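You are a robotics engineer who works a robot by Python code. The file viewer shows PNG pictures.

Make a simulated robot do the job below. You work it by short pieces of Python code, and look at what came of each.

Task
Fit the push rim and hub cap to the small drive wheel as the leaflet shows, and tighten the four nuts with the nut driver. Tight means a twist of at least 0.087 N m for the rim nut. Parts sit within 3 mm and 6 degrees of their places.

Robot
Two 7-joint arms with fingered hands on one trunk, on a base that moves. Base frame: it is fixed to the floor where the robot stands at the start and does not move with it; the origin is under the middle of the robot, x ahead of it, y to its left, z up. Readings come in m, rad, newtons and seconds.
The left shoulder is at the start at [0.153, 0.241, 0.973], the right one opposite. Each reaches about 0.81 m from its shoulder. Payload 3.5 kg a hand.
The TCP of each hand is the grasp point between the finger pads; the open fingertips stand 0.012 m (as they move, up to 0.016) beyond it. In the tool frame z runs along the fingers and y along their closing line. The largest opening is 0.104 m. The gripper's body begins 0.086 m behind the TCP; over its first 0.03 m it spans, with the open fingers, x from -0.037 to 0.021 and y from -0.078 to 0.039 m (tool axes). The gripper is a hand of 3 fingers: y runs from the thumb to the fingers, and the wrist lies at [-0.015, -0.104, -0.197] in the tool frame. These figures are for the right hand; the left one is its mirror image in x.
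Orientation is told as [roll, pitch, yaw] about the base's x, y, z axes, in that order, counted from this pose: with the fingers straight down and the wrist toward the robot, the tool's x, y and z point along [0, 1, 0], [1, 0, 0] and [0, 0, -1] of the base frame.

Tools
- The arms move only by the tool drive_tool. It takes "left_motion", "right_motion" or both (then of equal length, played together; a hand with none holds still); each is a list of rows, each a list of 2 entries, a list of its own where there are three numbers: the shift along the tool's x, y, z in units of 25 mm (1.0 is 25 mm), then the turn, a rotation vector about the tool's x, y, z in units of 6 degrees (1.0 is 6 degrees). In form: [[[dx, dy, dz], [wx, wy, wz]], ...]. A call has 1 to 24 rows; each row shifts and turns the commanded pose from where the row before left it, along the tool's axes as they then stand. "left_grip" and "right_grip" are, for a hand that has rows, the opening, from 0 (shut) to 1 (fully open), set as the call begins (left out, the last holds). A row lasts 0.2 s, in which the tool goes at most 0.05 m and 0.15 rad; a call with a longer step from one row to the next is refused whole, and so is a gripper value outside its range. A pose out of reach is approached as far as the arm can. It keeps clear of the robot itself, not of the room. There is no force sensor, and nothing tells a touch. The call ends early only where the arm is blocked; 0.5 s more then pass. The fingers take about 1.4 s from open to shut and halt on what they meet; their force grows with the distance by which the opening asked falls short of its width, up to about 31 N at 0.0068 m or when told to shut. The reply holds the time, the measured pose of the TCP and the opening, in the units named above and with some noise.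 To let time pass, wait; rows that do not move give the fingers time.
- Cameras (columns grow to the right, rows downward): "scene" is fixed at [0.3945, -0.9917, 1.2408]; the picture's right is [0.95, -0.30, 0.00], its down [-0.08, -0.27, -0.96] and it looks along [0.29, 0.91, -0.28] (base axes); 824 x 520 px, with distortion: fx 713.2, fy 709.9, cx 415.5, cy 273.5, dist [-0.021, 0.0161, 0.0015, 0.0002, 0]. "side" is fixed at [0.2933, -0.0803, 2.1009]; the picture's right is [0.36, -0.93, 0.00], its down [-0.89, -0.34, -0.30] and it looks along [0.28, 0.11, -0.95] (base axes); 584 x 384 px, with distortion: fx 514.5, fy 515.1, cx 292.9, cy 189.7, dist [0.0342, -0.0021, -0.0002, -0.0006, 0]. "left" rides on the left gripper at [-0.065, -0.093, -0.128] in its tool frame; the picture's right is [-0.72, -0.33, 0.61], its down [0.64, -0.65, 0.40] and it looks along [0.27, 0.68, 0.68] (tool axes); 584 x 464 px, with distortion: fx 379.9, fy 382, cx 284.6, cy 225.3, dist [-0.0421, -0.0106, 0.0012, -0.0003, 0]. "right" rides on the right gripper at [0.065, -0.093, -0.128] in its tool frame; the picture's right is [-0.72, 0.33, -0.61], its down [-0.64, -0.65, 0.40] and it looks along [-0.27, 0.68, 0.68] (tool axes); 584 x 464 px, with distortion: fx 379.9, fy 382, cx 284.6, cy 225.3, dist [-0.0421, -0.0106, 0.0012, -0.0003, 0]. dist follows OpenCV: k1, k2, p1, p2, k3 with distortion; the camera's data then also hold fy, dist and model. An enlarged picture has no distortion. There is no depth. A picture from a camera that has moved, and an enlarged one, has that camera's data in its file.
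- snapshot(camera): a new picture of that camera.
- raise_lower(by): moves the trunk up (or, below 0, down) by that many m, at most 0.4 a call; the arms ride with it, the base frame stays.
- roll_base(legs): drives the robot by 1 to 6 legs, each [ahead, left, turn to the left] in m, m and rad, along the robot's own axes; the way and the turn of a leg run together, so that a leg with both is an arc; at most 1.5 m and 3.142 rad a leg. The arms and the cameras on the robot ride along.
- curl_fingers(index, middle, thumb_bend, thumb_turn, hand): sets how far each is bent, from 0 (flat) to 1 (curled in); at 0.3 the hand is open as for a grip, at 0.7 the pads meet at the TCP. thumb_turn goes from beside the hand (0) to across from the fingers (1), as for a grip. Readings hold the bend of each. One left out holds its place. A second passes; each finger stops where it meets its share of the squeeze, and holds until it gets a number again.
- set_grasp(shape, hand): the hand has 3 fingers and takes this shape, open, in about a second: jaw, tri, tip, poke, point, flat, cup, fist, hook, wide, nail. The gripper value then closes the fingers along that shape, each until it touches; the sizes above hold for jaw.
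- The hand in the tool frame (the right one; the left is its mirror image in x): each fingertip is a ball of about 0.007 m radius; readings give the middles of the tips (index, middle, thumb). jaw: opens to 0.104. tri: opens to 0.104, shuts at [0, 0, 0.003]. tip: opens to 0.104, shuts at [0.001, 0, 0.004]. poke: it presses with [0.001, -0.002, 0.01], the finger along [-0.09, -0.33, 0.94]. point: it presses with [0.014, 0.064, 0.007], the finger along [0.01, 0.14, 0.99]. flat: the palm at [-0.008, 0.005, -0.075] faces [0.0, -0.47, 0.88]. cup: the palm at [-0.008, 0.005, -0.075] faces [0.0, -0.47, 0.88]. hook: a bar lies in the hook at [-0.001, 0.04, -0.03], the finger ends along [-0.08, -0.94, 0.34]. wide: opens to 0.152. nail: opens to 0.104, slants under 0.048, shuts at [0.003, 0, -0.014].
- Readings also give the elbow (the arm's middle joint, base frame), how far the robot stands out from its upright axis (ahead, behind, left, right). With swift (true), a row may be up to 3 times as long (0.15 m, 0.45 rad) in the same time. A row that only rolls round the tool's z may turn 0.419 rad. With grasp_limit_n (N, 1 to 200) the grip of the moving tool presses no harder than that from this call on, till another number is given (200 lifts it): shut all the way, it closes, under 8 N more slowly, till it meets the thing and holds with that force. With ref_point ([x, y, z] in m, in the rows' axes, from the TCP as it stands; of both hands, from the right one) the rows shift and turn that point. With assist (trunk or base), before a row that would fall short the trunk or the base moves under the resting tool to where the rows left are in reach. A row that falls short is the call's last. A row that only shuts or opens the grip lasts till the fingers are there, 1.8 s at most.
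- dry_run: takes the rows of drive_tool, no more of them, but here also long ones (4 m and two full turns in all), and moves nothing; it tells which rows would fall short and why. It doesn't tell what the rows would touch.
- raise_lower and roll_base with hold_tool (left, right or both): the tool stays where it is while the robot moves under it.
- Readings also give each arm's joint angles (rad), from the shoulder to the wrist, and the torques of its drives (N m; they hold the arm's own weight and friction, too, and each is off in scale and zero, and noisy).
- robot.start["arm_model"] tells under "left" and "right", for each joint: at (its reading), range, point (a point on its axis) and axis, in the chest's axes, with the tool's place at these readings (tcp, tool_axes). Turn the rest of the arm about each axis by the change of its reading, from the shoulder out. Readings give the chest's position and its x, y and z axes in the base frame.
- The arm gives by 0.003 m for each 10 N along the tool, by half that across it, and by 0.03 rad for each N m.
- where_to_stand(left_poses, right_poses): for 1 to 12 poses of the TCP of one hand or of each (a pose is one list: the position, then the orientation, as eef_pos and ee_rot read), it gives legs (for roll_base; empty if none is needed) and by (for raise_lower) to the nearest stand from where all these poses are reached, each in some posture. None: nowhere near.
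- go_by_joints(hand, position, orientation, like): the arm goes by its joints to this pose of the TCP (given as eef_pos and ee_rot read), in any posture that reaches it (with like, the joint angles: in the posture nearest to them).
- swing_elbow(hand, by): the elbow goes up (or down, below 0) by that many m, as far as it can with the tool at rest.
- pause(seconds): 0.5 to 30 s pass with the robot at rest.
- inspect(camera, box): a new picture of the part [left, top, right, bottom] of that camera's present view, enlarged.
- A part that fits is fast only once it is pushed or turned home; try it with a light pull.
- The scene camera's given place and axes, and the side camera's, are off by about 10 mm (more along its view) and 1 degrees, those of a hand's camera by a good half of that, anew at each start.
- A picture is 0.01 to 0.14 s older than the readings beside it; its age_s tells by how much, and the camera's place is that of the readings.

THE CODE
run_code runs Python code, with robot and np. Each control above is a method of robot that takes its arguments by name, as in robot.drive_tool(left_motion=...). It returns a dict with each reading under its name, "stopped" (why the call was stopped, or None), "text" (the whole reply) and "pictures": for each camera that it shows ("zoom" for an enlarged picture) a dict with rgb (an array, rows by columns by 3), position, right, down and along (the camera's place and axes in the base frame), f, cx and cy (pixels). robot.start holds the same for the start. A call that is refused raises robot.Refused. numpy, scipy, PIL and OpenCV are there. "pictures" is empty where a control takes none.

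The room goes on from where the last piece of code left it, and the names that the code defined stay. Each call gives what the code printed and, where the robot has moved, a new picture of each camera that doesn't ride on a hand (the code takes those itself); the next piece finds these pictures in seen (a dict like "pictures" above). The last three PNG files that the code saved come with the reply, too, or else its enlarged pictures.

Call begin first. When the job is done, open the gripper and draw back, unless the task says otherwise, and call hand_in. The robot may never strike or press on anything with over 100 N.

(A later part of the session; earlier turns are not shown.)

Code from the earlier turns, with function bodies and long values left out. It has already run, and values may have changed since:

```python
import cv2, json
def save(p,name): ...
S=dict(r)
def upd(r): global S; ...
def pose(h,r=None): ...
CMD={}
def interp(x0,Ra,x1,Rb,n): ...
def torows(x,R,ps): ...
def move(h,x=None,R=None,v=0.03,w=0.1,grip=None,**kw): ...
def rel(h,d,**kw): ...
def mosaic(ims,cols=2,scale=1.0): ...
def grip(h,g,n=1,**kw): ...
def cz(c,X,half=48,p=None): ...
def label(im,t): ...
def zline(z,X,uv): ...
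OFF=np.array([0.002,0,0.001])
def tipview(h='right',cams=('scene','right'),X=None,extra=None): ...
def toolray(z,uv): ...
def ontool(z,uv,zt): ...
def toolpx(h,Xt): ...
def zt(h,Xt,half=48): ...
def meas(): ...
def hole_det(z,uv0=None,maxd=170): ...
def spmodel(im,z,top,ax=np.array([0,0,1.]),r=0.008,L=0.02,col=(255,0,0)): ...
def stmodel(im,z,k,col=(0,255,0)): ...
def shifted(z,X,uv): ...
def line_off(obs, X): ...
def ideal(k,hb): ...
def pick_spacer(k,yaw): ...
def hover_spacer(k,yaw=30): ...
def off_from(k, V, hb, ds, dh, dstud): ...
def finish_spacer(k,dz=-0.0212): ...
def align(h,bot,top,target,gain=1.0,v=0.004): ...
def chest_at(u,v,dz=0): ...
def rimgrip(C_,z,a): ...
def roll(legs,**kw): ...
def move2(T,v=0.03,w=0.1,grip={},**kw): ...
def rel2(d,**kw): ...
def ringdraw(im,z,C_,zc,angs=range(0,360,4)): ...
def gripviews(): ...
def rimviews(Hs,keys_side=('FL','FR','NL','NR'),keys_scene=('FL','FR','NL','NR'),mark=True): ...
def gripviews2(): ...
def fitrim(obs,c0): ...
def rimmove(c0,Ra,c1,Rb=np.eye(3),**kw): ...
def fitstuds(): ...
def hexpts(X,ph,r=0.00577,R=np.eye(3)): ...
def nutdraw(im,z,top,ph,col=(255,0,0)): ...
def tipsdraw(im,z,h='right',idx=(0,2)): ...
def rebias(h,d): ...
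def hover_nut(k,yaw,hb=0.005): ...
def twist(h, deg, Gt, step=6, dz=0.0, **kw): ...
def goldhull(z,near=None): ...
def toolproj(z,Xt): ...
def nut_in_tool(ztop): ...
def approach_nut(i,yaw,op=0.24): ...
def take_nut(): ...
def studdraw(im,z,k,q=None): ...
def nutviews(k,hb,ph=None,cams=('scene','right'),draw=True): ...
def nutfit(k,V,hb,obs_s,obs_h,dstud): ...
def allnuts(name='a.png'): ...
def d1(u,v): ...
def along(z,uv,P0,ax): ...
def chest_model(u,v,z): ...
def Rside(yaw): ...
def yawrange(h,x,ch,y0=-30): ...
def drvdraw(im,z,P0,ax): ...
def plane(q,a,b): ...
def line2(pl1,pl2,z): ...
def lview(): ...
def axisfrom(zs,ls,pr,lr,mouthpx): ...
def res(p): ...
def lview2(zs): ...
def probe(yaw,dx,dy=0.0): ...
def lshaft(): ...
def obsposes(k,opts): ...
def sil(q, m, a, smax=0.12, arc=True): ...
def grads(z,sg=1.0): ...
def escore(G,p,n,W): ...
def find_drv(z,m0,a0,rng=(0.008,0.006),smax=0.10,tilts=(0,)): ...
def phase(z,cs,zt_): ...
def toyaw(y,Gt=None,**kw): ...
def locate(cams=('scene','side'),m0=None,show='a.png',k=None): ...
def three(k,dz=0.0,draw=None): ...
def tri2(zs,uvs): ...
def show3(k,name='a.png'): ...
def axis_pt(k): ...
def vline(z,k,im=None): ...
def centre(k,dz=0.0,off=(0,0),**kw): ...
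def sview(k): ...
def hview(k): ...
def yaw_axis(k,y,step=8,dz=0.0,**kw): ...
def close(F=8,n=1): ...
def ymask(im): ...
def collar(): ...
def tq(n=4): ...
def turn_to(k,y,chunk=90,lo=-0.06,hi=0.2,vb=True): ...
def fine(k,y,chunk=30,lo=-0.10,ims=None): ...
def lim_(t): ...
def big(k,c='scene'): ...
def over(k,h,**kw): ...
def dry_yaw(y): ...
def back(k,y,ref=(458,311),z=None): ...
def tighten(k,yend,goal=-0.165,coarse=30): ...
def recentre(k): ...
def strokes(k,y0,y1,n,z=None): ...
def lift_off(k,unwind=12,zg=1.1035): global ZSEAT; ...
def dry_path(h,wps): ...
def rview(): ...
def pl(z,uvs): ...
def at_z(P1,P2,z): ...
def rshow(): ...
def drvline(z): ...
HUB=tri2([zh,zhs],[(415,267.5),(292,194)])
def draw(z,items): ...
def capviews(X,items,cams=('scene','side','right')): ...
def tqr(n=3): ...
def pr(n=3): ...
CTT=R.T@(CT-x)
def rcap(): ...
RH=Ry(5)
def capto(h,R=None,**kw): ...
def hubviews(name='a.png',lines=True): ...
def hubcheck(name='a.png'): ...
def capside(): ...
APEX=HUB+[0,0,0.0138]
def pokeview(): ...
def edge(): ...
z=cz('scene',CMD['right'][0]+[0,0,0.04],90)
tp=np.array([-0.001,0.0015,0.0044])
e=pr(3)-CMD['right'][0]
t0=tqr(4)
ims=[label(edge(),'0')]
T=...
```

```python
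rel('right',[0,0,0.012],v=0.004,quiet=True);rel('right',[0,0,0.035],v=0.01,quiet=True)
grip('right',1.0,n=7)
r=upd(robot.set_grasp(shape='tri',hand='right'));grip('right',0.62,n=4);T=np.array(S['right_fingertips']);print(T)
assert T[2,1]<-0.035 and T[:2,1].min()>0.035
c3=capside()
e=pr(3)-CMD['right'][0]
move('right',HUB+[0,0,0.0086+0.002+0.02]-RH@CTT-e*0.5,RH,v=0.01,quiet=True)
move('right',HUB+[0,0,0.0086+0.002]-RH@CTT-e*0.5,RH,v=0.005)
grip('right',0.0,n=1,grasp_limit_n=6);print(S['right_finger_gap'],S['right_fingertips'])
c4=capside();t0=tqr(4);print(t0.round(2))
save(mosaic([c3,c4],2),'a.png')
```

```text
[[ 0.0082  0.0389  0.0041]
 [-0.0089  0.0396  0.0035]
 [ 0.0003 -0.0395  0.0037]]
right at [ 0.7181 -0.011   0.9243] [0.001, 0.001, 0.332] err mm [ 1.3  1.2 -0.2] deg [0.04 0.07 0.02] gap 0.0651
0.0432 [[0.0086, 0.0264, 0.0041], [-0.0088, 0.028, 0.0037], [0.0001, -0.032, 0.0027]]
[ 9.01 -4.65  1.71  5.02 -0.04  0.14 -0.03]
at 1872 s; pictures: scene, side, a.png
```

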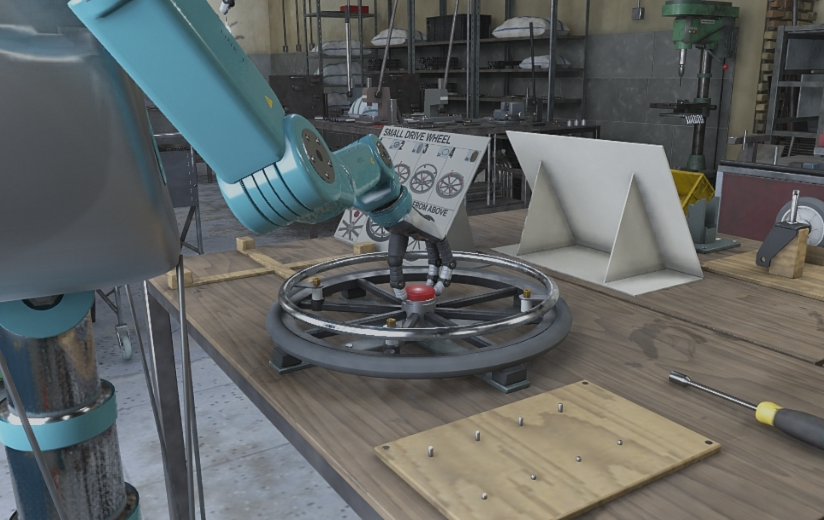

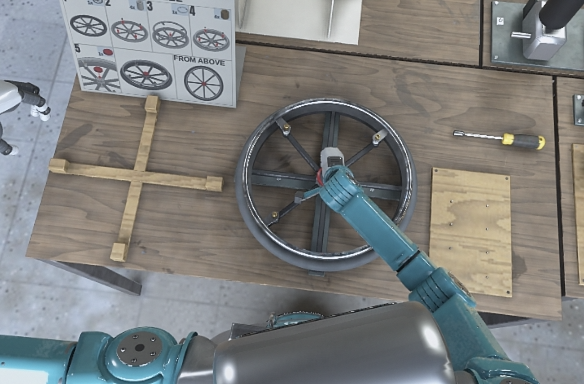

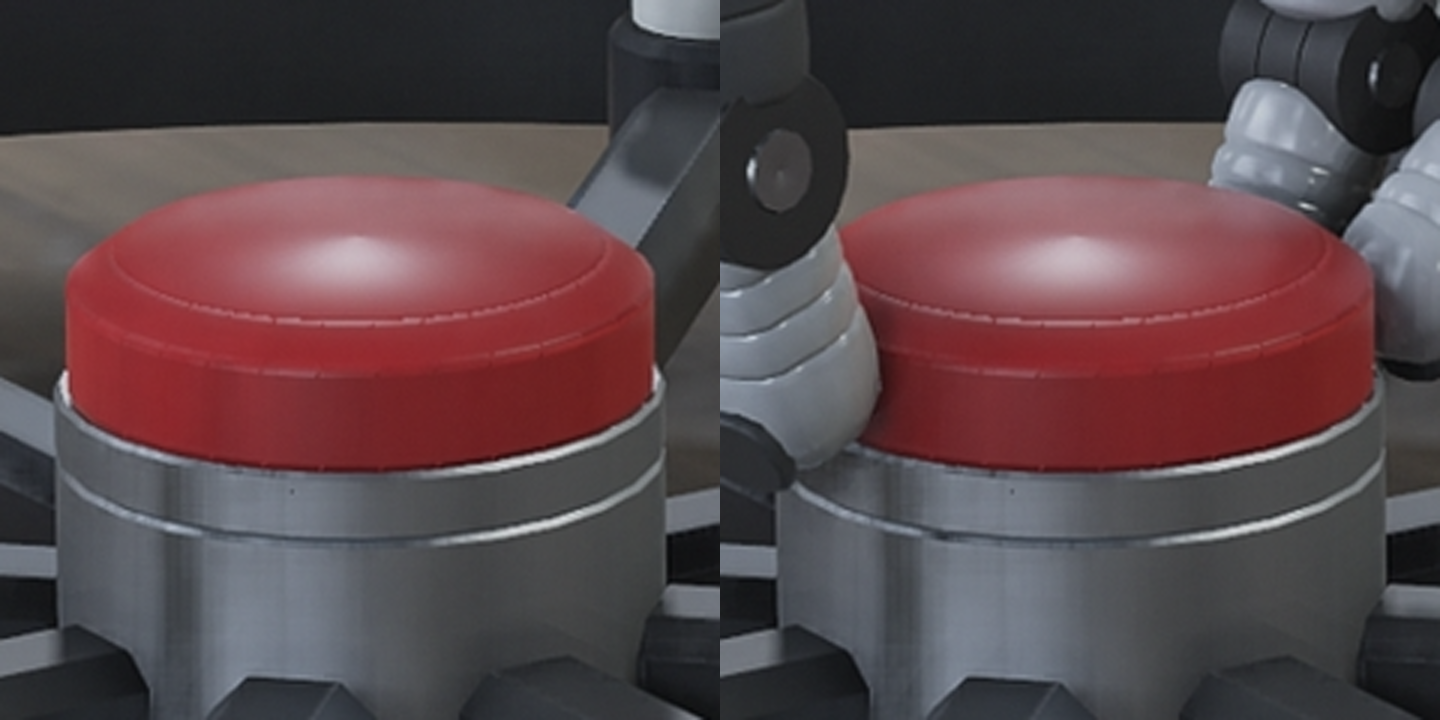

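```python
t1=tqr(4);p1=pr(3);print('base',t1.round(2),p1.round(4))
ims=[capside()['rgb']]
for k in range(2):
    rel('right',[0,0,0.0012],v=0.005,quiet=True)
    t=tqr(4);p=pr(3);print(k,(t-t1).round(2),((p-p1)*1e3).round(2),'F~',((t-t1)[0]/0.48).round(1),S['right_finger_gap'])
    ims.append(capside()['rgb'])
print(ims[0].shape)
from PIL import Image
Image.fromarray(np.vstack([cv2.resize(i,None,fx=0.6,fy=0.6,interpolation=cv2.INTER_AREA) for i in ims])).save('pull1.png')
```

```text
base [ 8.93 -4.56  1.66  5.06 -0.03  0.13 -0.03] [ 0.7165 -0.0114  0.9248]
0 [ 0.02  0.09  0.05  0.24 -0.    0.05  0.01] [ 0.  -0.1  0. ] F~ 0.0 0.0432
1 [ 0.27 -0.88 -0.11  0.58  0.09  0.14  0.04] [-0.1 -0.1  0.1] F~ 0.6 0.0429
(720, 720, 3)
at 1879 s; pictures: scene, side, pull1.png
```

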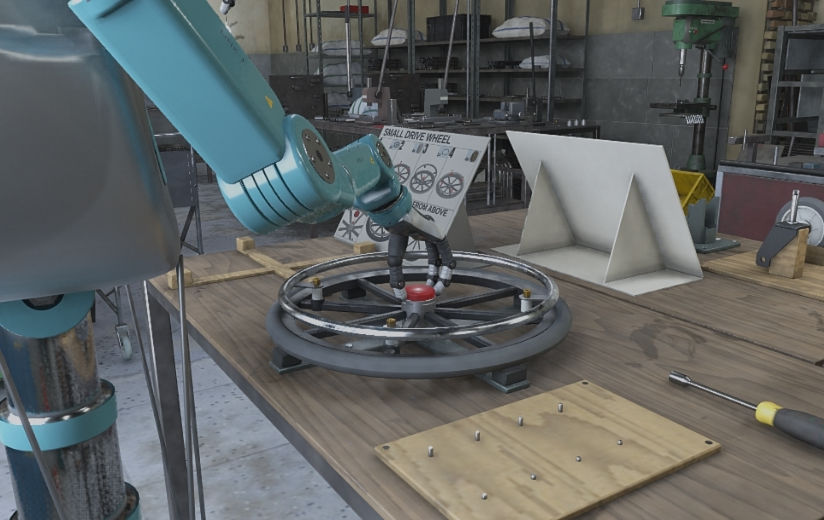

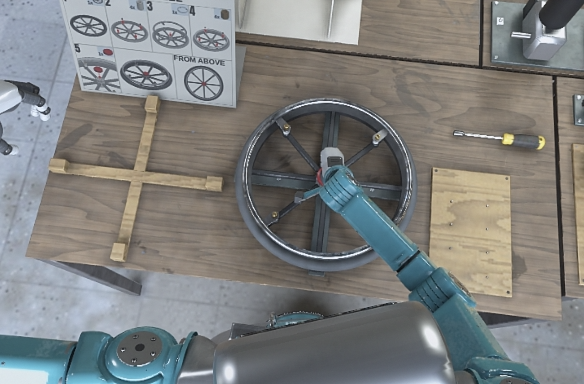

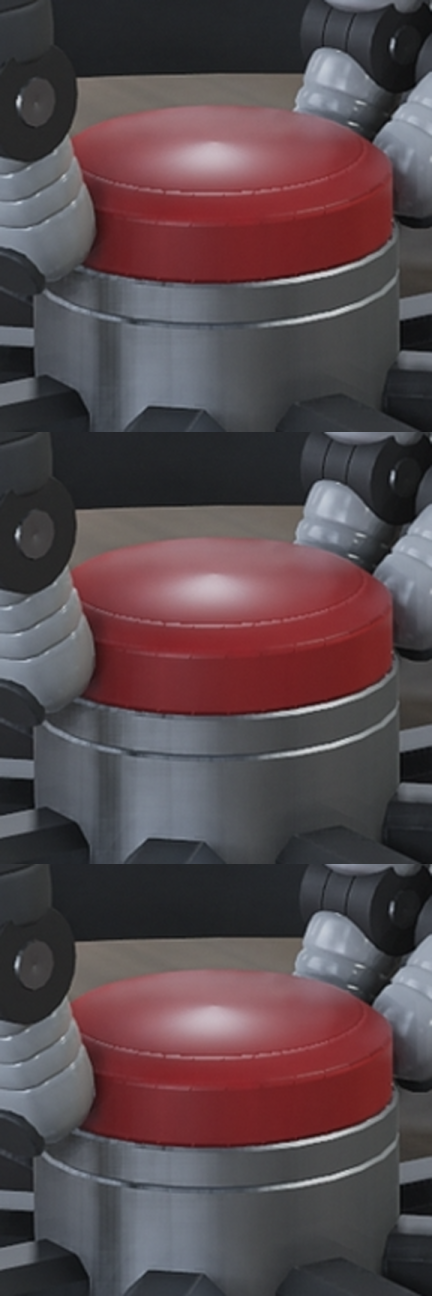

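```python
ims=[]
for k in range(2):
    rel('right',[0,0,0.0012],v=0.005,quiet=True)
    t=tqr(4);p=pr(3);print(k,(t-t1).round(2),((p-p1)*1e3).round(2),'F~',((t-t1)[0]/0.48).round(1),S['right_finger_gap'],S['right_fingertips'])
    ims.append(capside()['rgb'])
print(CMD['right'][0]-p)
Image.fromarray(np.vstack([cv2.resize(i,None,fx=0.6,fy=0.6,interpolation=cv2.INTER_AREA) for i in ims])).save('pull2.png')
```

```text
0 [ 2.08 -0.81  0.64  1.31 -0.38  0.42  0.06] [ 0.8 -0.4  0.1] F~ 4.3 0.0429 [[0.0086, 0.0264, 0.0041], [-0.0088, 0.028, 0.0037], [0.0001, -0.032, 0.0027]]
1 [ 2.94 -2.17  0.8   2.38 -0.33  0.6   0.11] [ 0.8 -0.1  0.9] F~ 6.1 0.0429 [[0.0086, 0.0264, 0.0041], [-0.0088, 0.028, 0.0037], [0.0009, -0.0325, 0.003]]
[-0.0005 -0.0007  0.0036]
at 1884 s; pictures: scene, side, pull2.png
```

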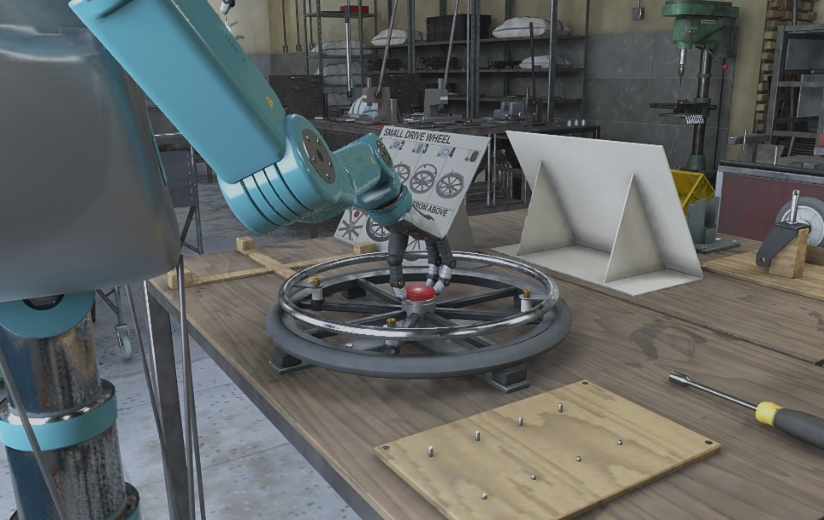

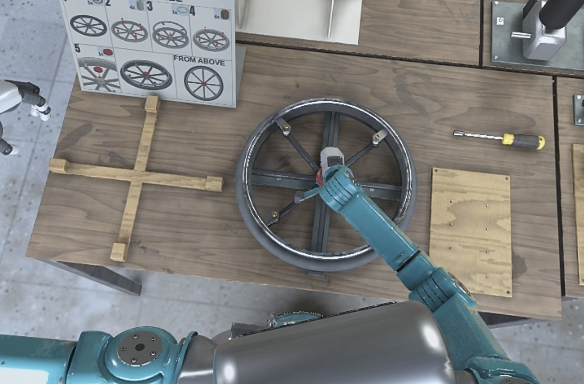

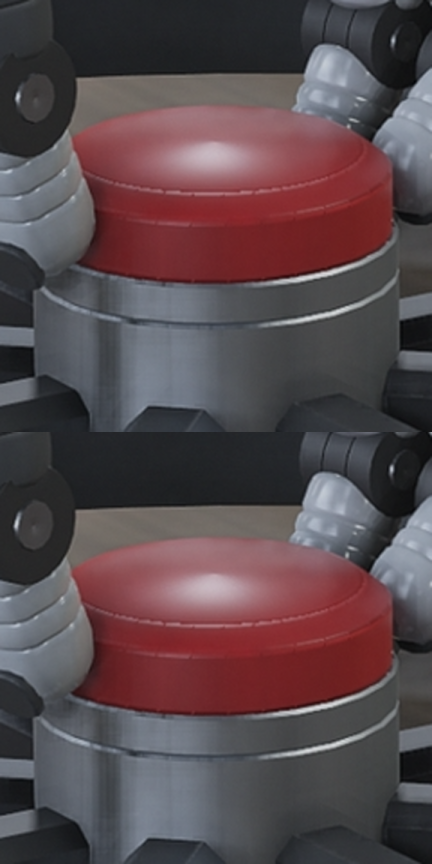

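```python
rel('right',[0,0,-0.0036],v=0.005,quiet=True)
print((tqr(3)-t1).round(2))
grip('right',0.68,n=4)
print(S['right_finger_gap'],S['right_fingertips'])
rel('right',[0,0,0.05],v=0.02)
a=capside()['rgb']
Image.fromarray(np.hstack([c3['rgb'],a])).save('after.png')
```

```text
[ 0.23  0.8   0.18 -0.02 -0.16 -0.05 -0.01]
0.0688 [[0.0088, 0.0422, 0.0042], [-0.0093, 0.0432, 0.0041], [-0.0007, -0.0432, 0.003]]
right at [ 0.7179 -0.0129  0.9732] [0.002, 0.001, 0.331] err mm [ 1.1 -0.7 -2.5] deg [ 0.09  0.09 -0.04] gap 0.0689
at 1888 s; pictures: scene, side, after.png
```

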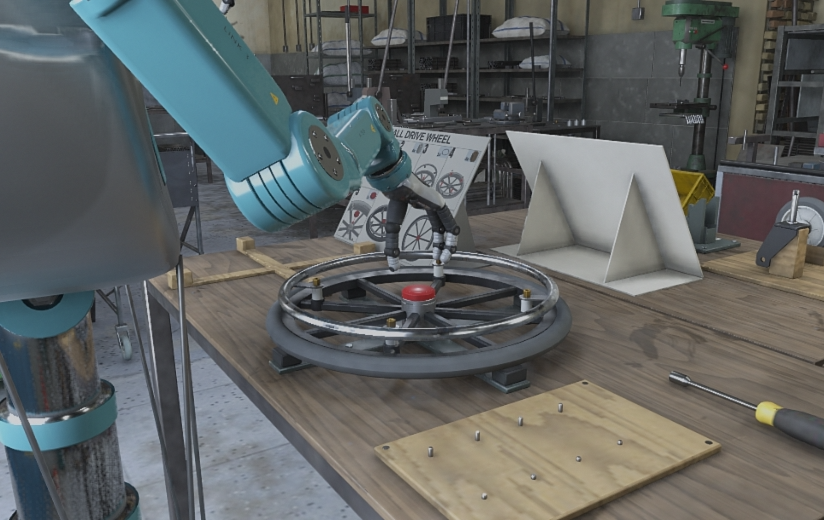

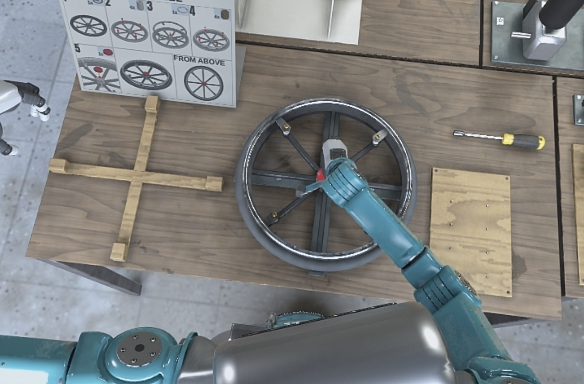

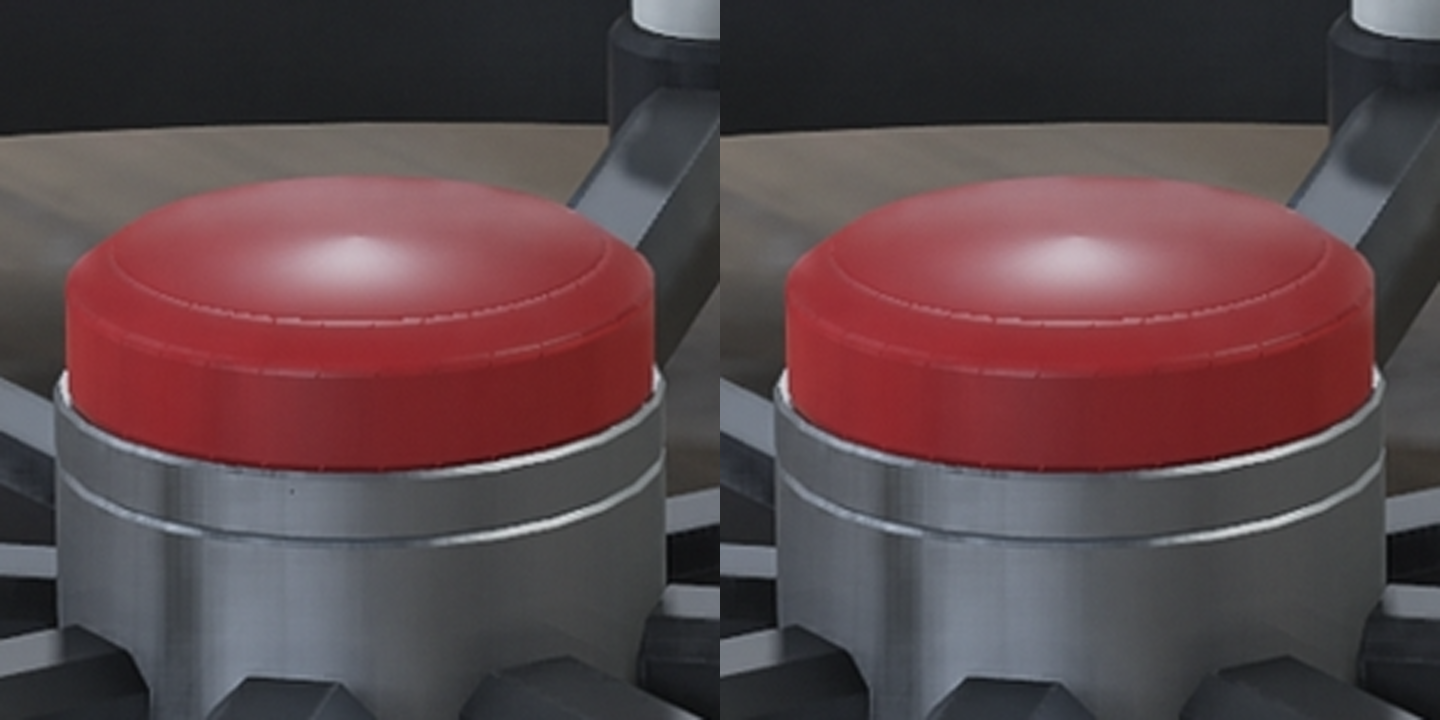

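```python
t=tqr(4);print('free after going up',t.round(2),(t-t1).round(2))
def sh(a,b,box):
    l,t_,r,bo=box
    A=cv2.cvtColor(np.ascontiguousarray(a),cv2.COLOR_RGB2GRAY).astype(np.float32);B=cv2.cvtColor(np.ascontiguousarray(b),cv2.COLOR_RGB2GRAY).astype(np.float32)
    m=30
    res=cv2.matchTemplate(B[t_-m:bo+m,l-m:r+m],A[t_:bo,l:r],cv2.TM_CCOEFF_NORMED)
    y,x=np.unravel_index(res.argmax(),res.shape);return x-m,y-m,round(float(res.max()),3)
ref=c4['rgb']
for nm,box in [('cap',(220,200,520,440)),('hub',(200,490,560,640)),('thumb',(31,260,140,440)),('finger',(520,60,680,200))]:
    print(nm,[sh(ref,i,box) for i in ims])
print('px per mm ~',590/50)
```

```text
free after going up [ 9.73 -4.32  2.26  5.01 -0.35  0.38  0.  ] [ 0.81  0.23  0.6  -0.06 -0.32  0.26  0.04]
cap [(np.int64(0), np.int64(0), 0.999), (np.int64(0), np.int64(0), 0.999)]
hub [(np.int64(0), np.int64(0), 0.999), (np.int64(0), np.int64(0), 0.999)]
thumb [(np.int64(-1), np.int64(-8), 0.984), (np.int64(-3), np.int64(-16), 0.986)]
finger [(np.int64(2), np.int64(-6), 0.993), (np.int64(0), np.int64(-12), 0.991)]
px per mm ~ 11.8
at 1889 s; pictures: scene, side
```

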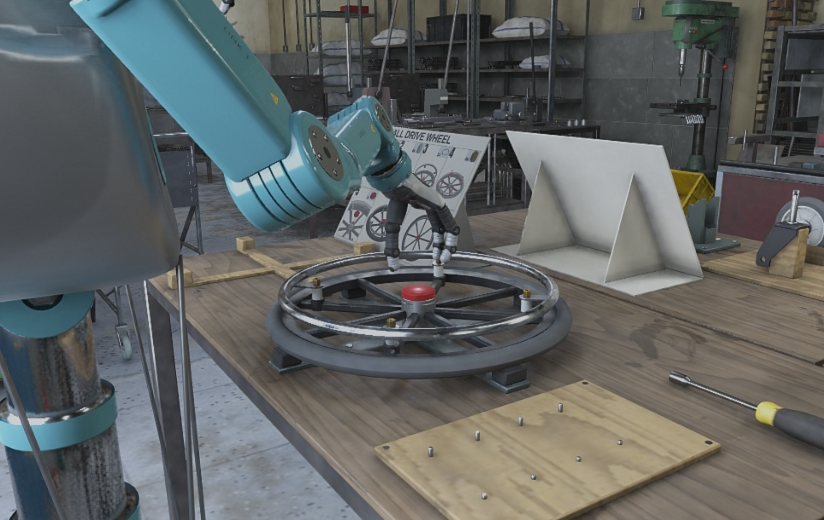

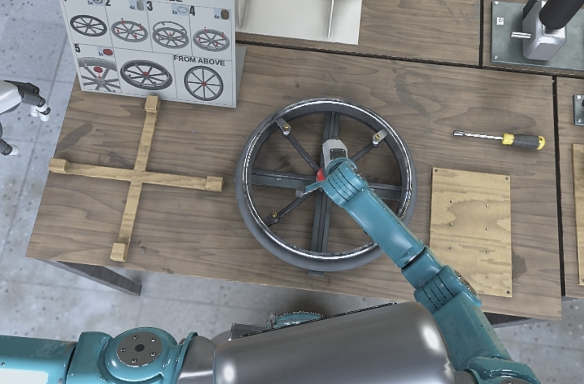

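```python
rel('right',[0,0,0.17],v=0.04)
x=CMD['right'][0]+np.array([-0.03,-0.2,0.05])
rows=torows(*CMD['right'],interp(*CMD['right'],x,CMD['right'][1],8))
print(robot.dry_run(right_motion=rows)['text'][:600])
```

```text
right at [ 0.719  -0.014   1.1423] [0.001, 0.001, 0.33] err mm [ 2.2 -1.8 -3.4] deg [ 0.04  0.07 -0.09] gap 0.0689
every row is in reach
right fingertips at the last pose, as now bent (base frame): [[0.724, -0.19, 1.191], [0.731, -0.207, 1.191], [0.645, -0.227, 1.192]]
at 1891 s; pictures: scene, side
```

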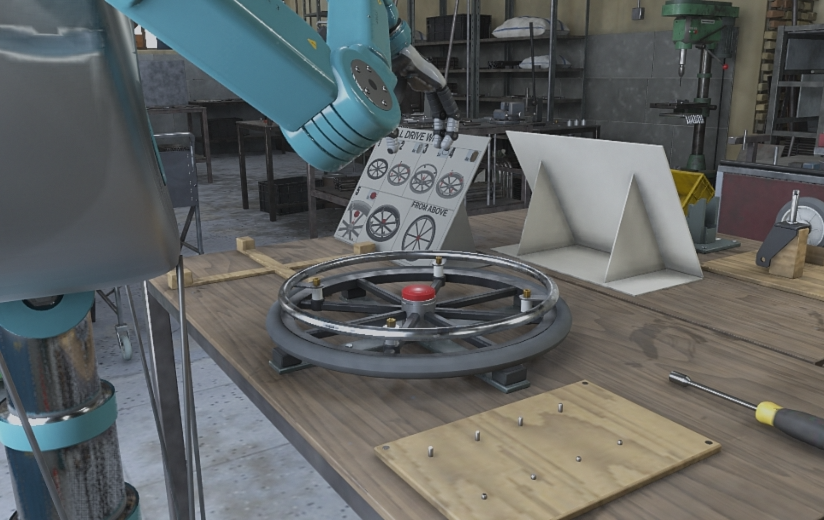

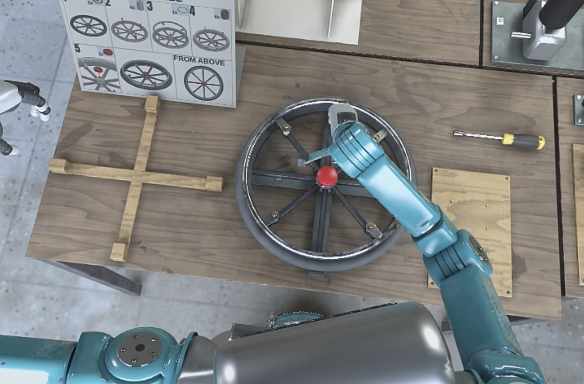

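```python
move('right',x,v=0.04,grip=1.0)
Z=allnuts('nuts.png')
zl=robot.inspect(camera='side',box=[64,0,244,112])['pictures']['zoom']['rgb']
zw=robot.inspect(camera='side',box=[222,85,432,285])['pictures']['zoom']['rgb']
zs=robot.inspect(camera='scene',box=[255,225,585,405])['pictures']['zoom']['rgb']
print(zl.shape,zw.shape,zs.shape)
h=600
rs=lambda a:cv2.resize(a,(int(a.shape[1]*h/a.shape[0]),h),interpolation=cv2.INTER_CUBIC)
Image.fromarray(np.hstack([rs(zl),rs(zw)])).save('final_top.png')
Image.fromarray(rs(zs)).save('final_side.png')
```

```text
right at [ 0.6872 -0.2108  1.1949] [0.003, 0.001, 0.331] err mm [ 0.4  1.4 -0.8] deg [ 0.14  0.11 -0.04] gap 0.0972
(385, 584, 3) (385, 584, 3) (517, 824, 3)
at 1895 s; pictures: scene, side, nuts.png, final_top.png, final_side.png
```

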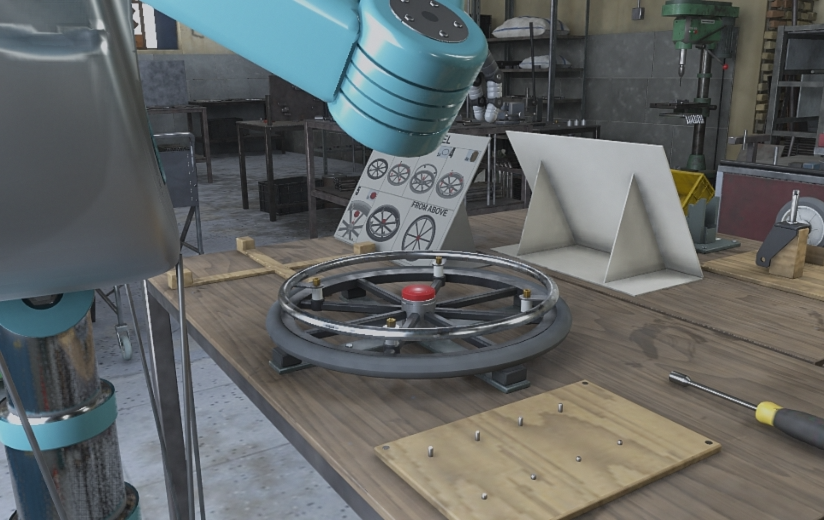

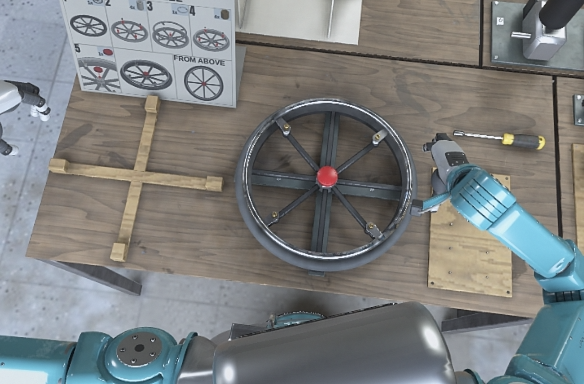

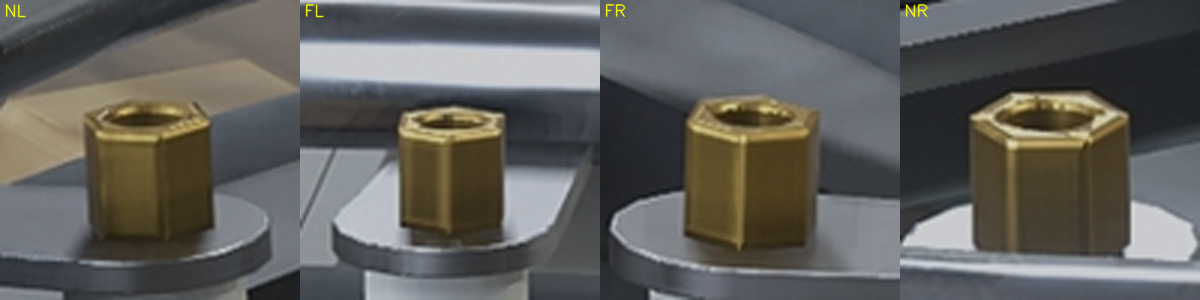

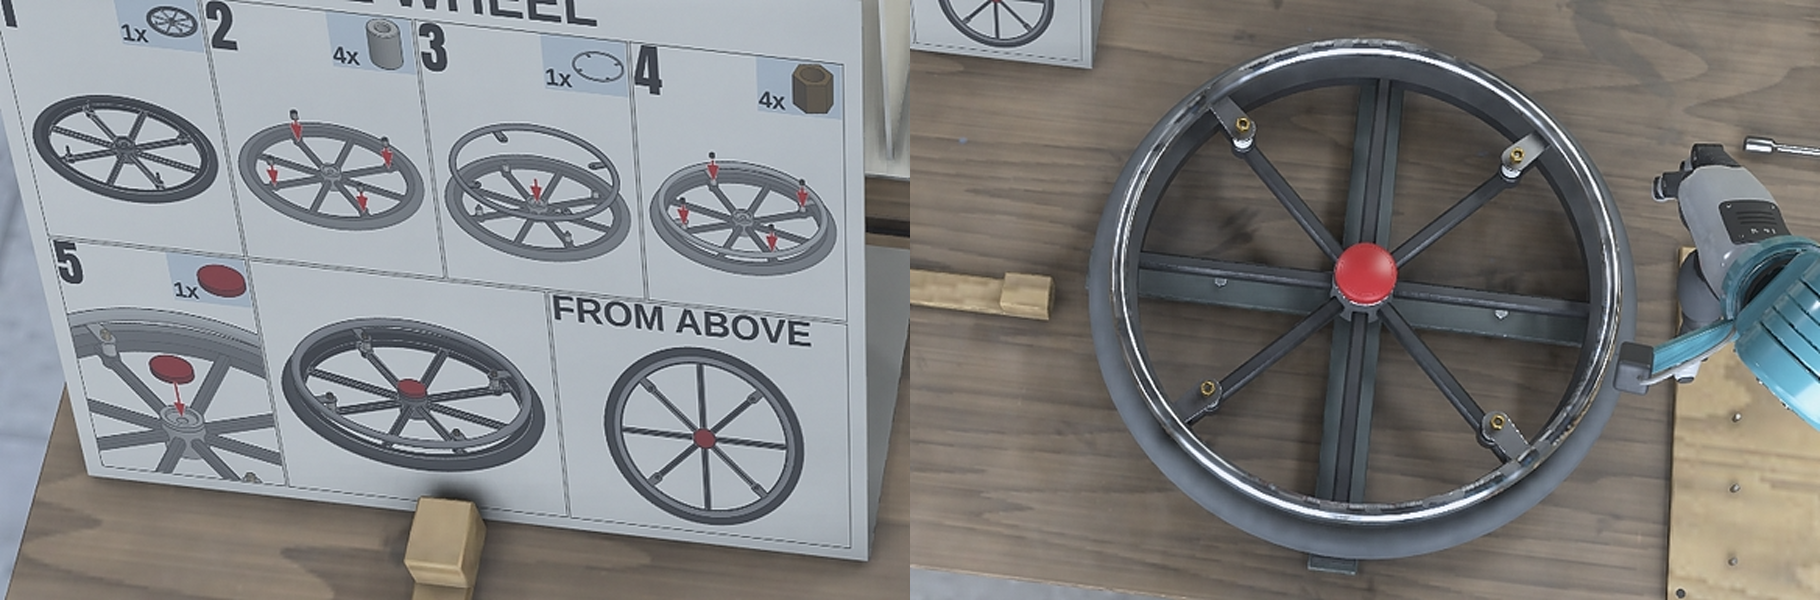

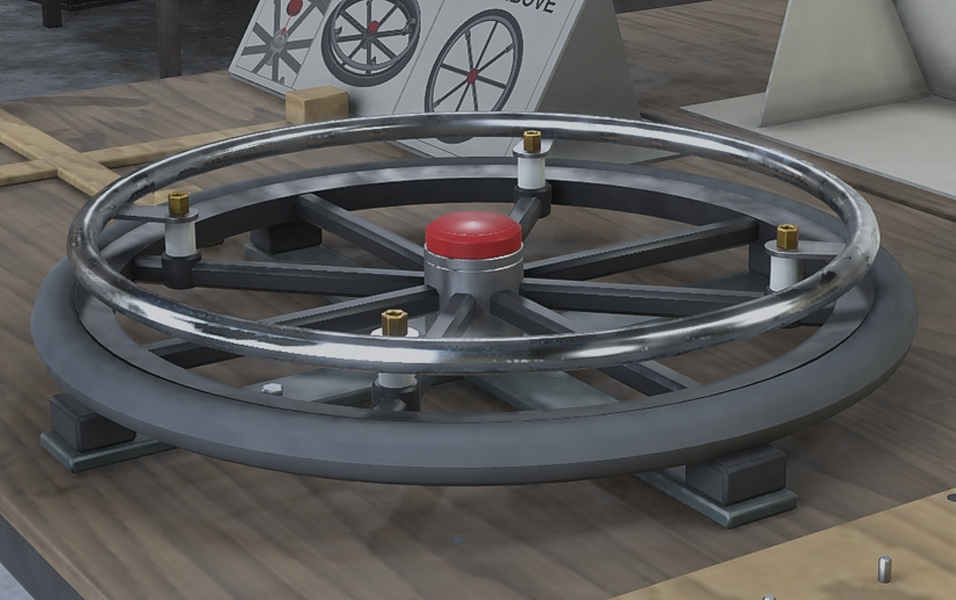

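```python
robot.pause(seconds=2)
a=robot.start['pictures'];
n={c:robot.snapshot(camera=c)['pictures'][c]['rgb'] for c in('side','scene')}
Image.fromarray(np.vstack([np.hstack([a['side']['rgb'],n['side']])])).save('cmp_side.png')
Image.fromarray(np.hstack([a['scene']['rgb'],n['scene']])).save('cmp_scene.png')
```

```text
at 1900 s; pictures: scene, side, cmp_side.png, cmp_scene.png
```

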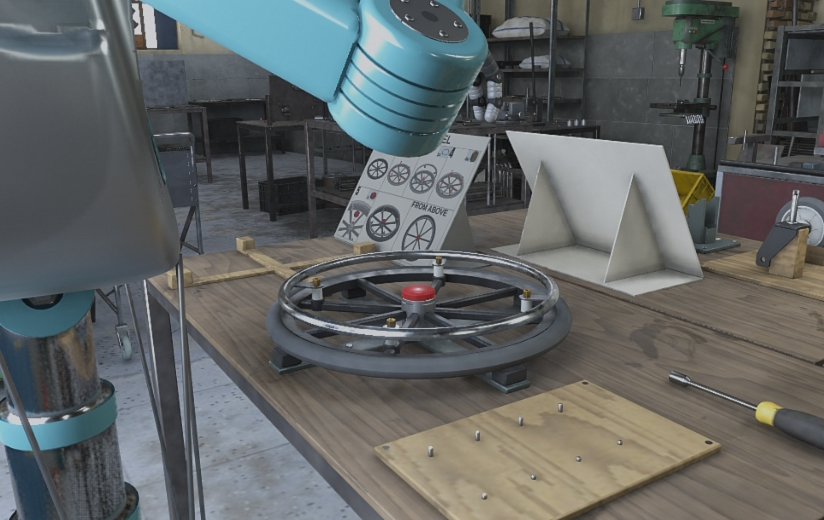

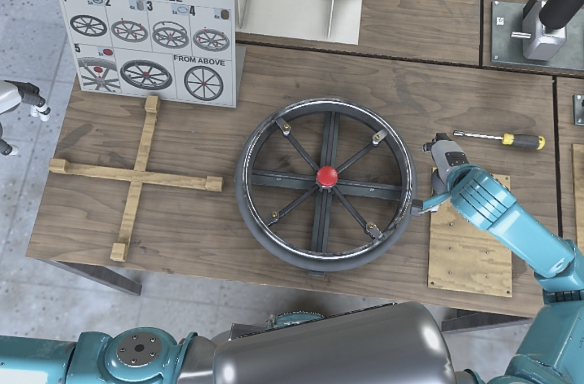

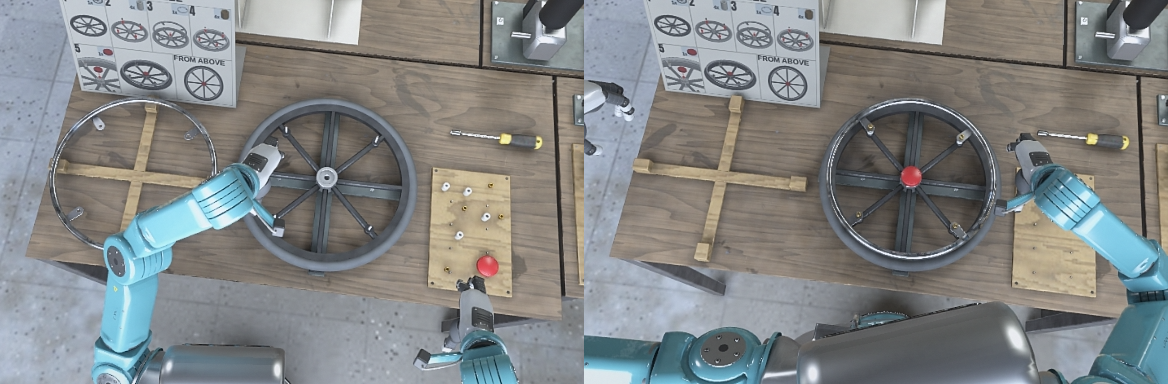

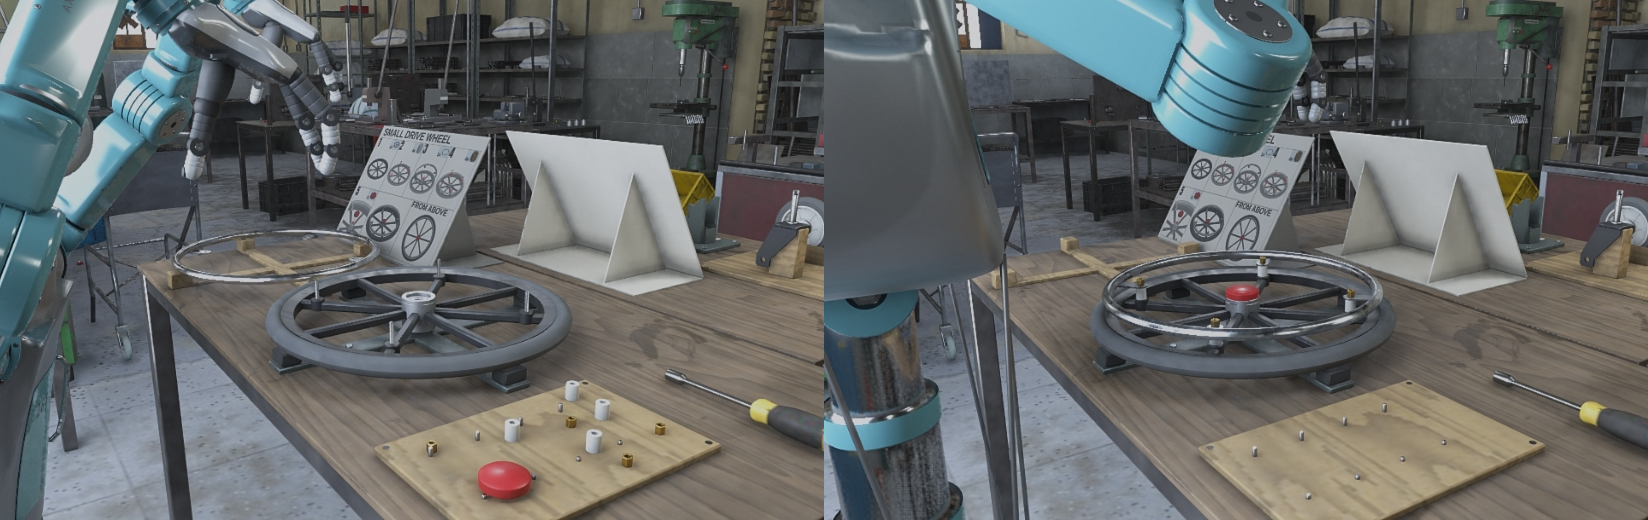

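Request:
hand_in()

```text
Handed in.
```

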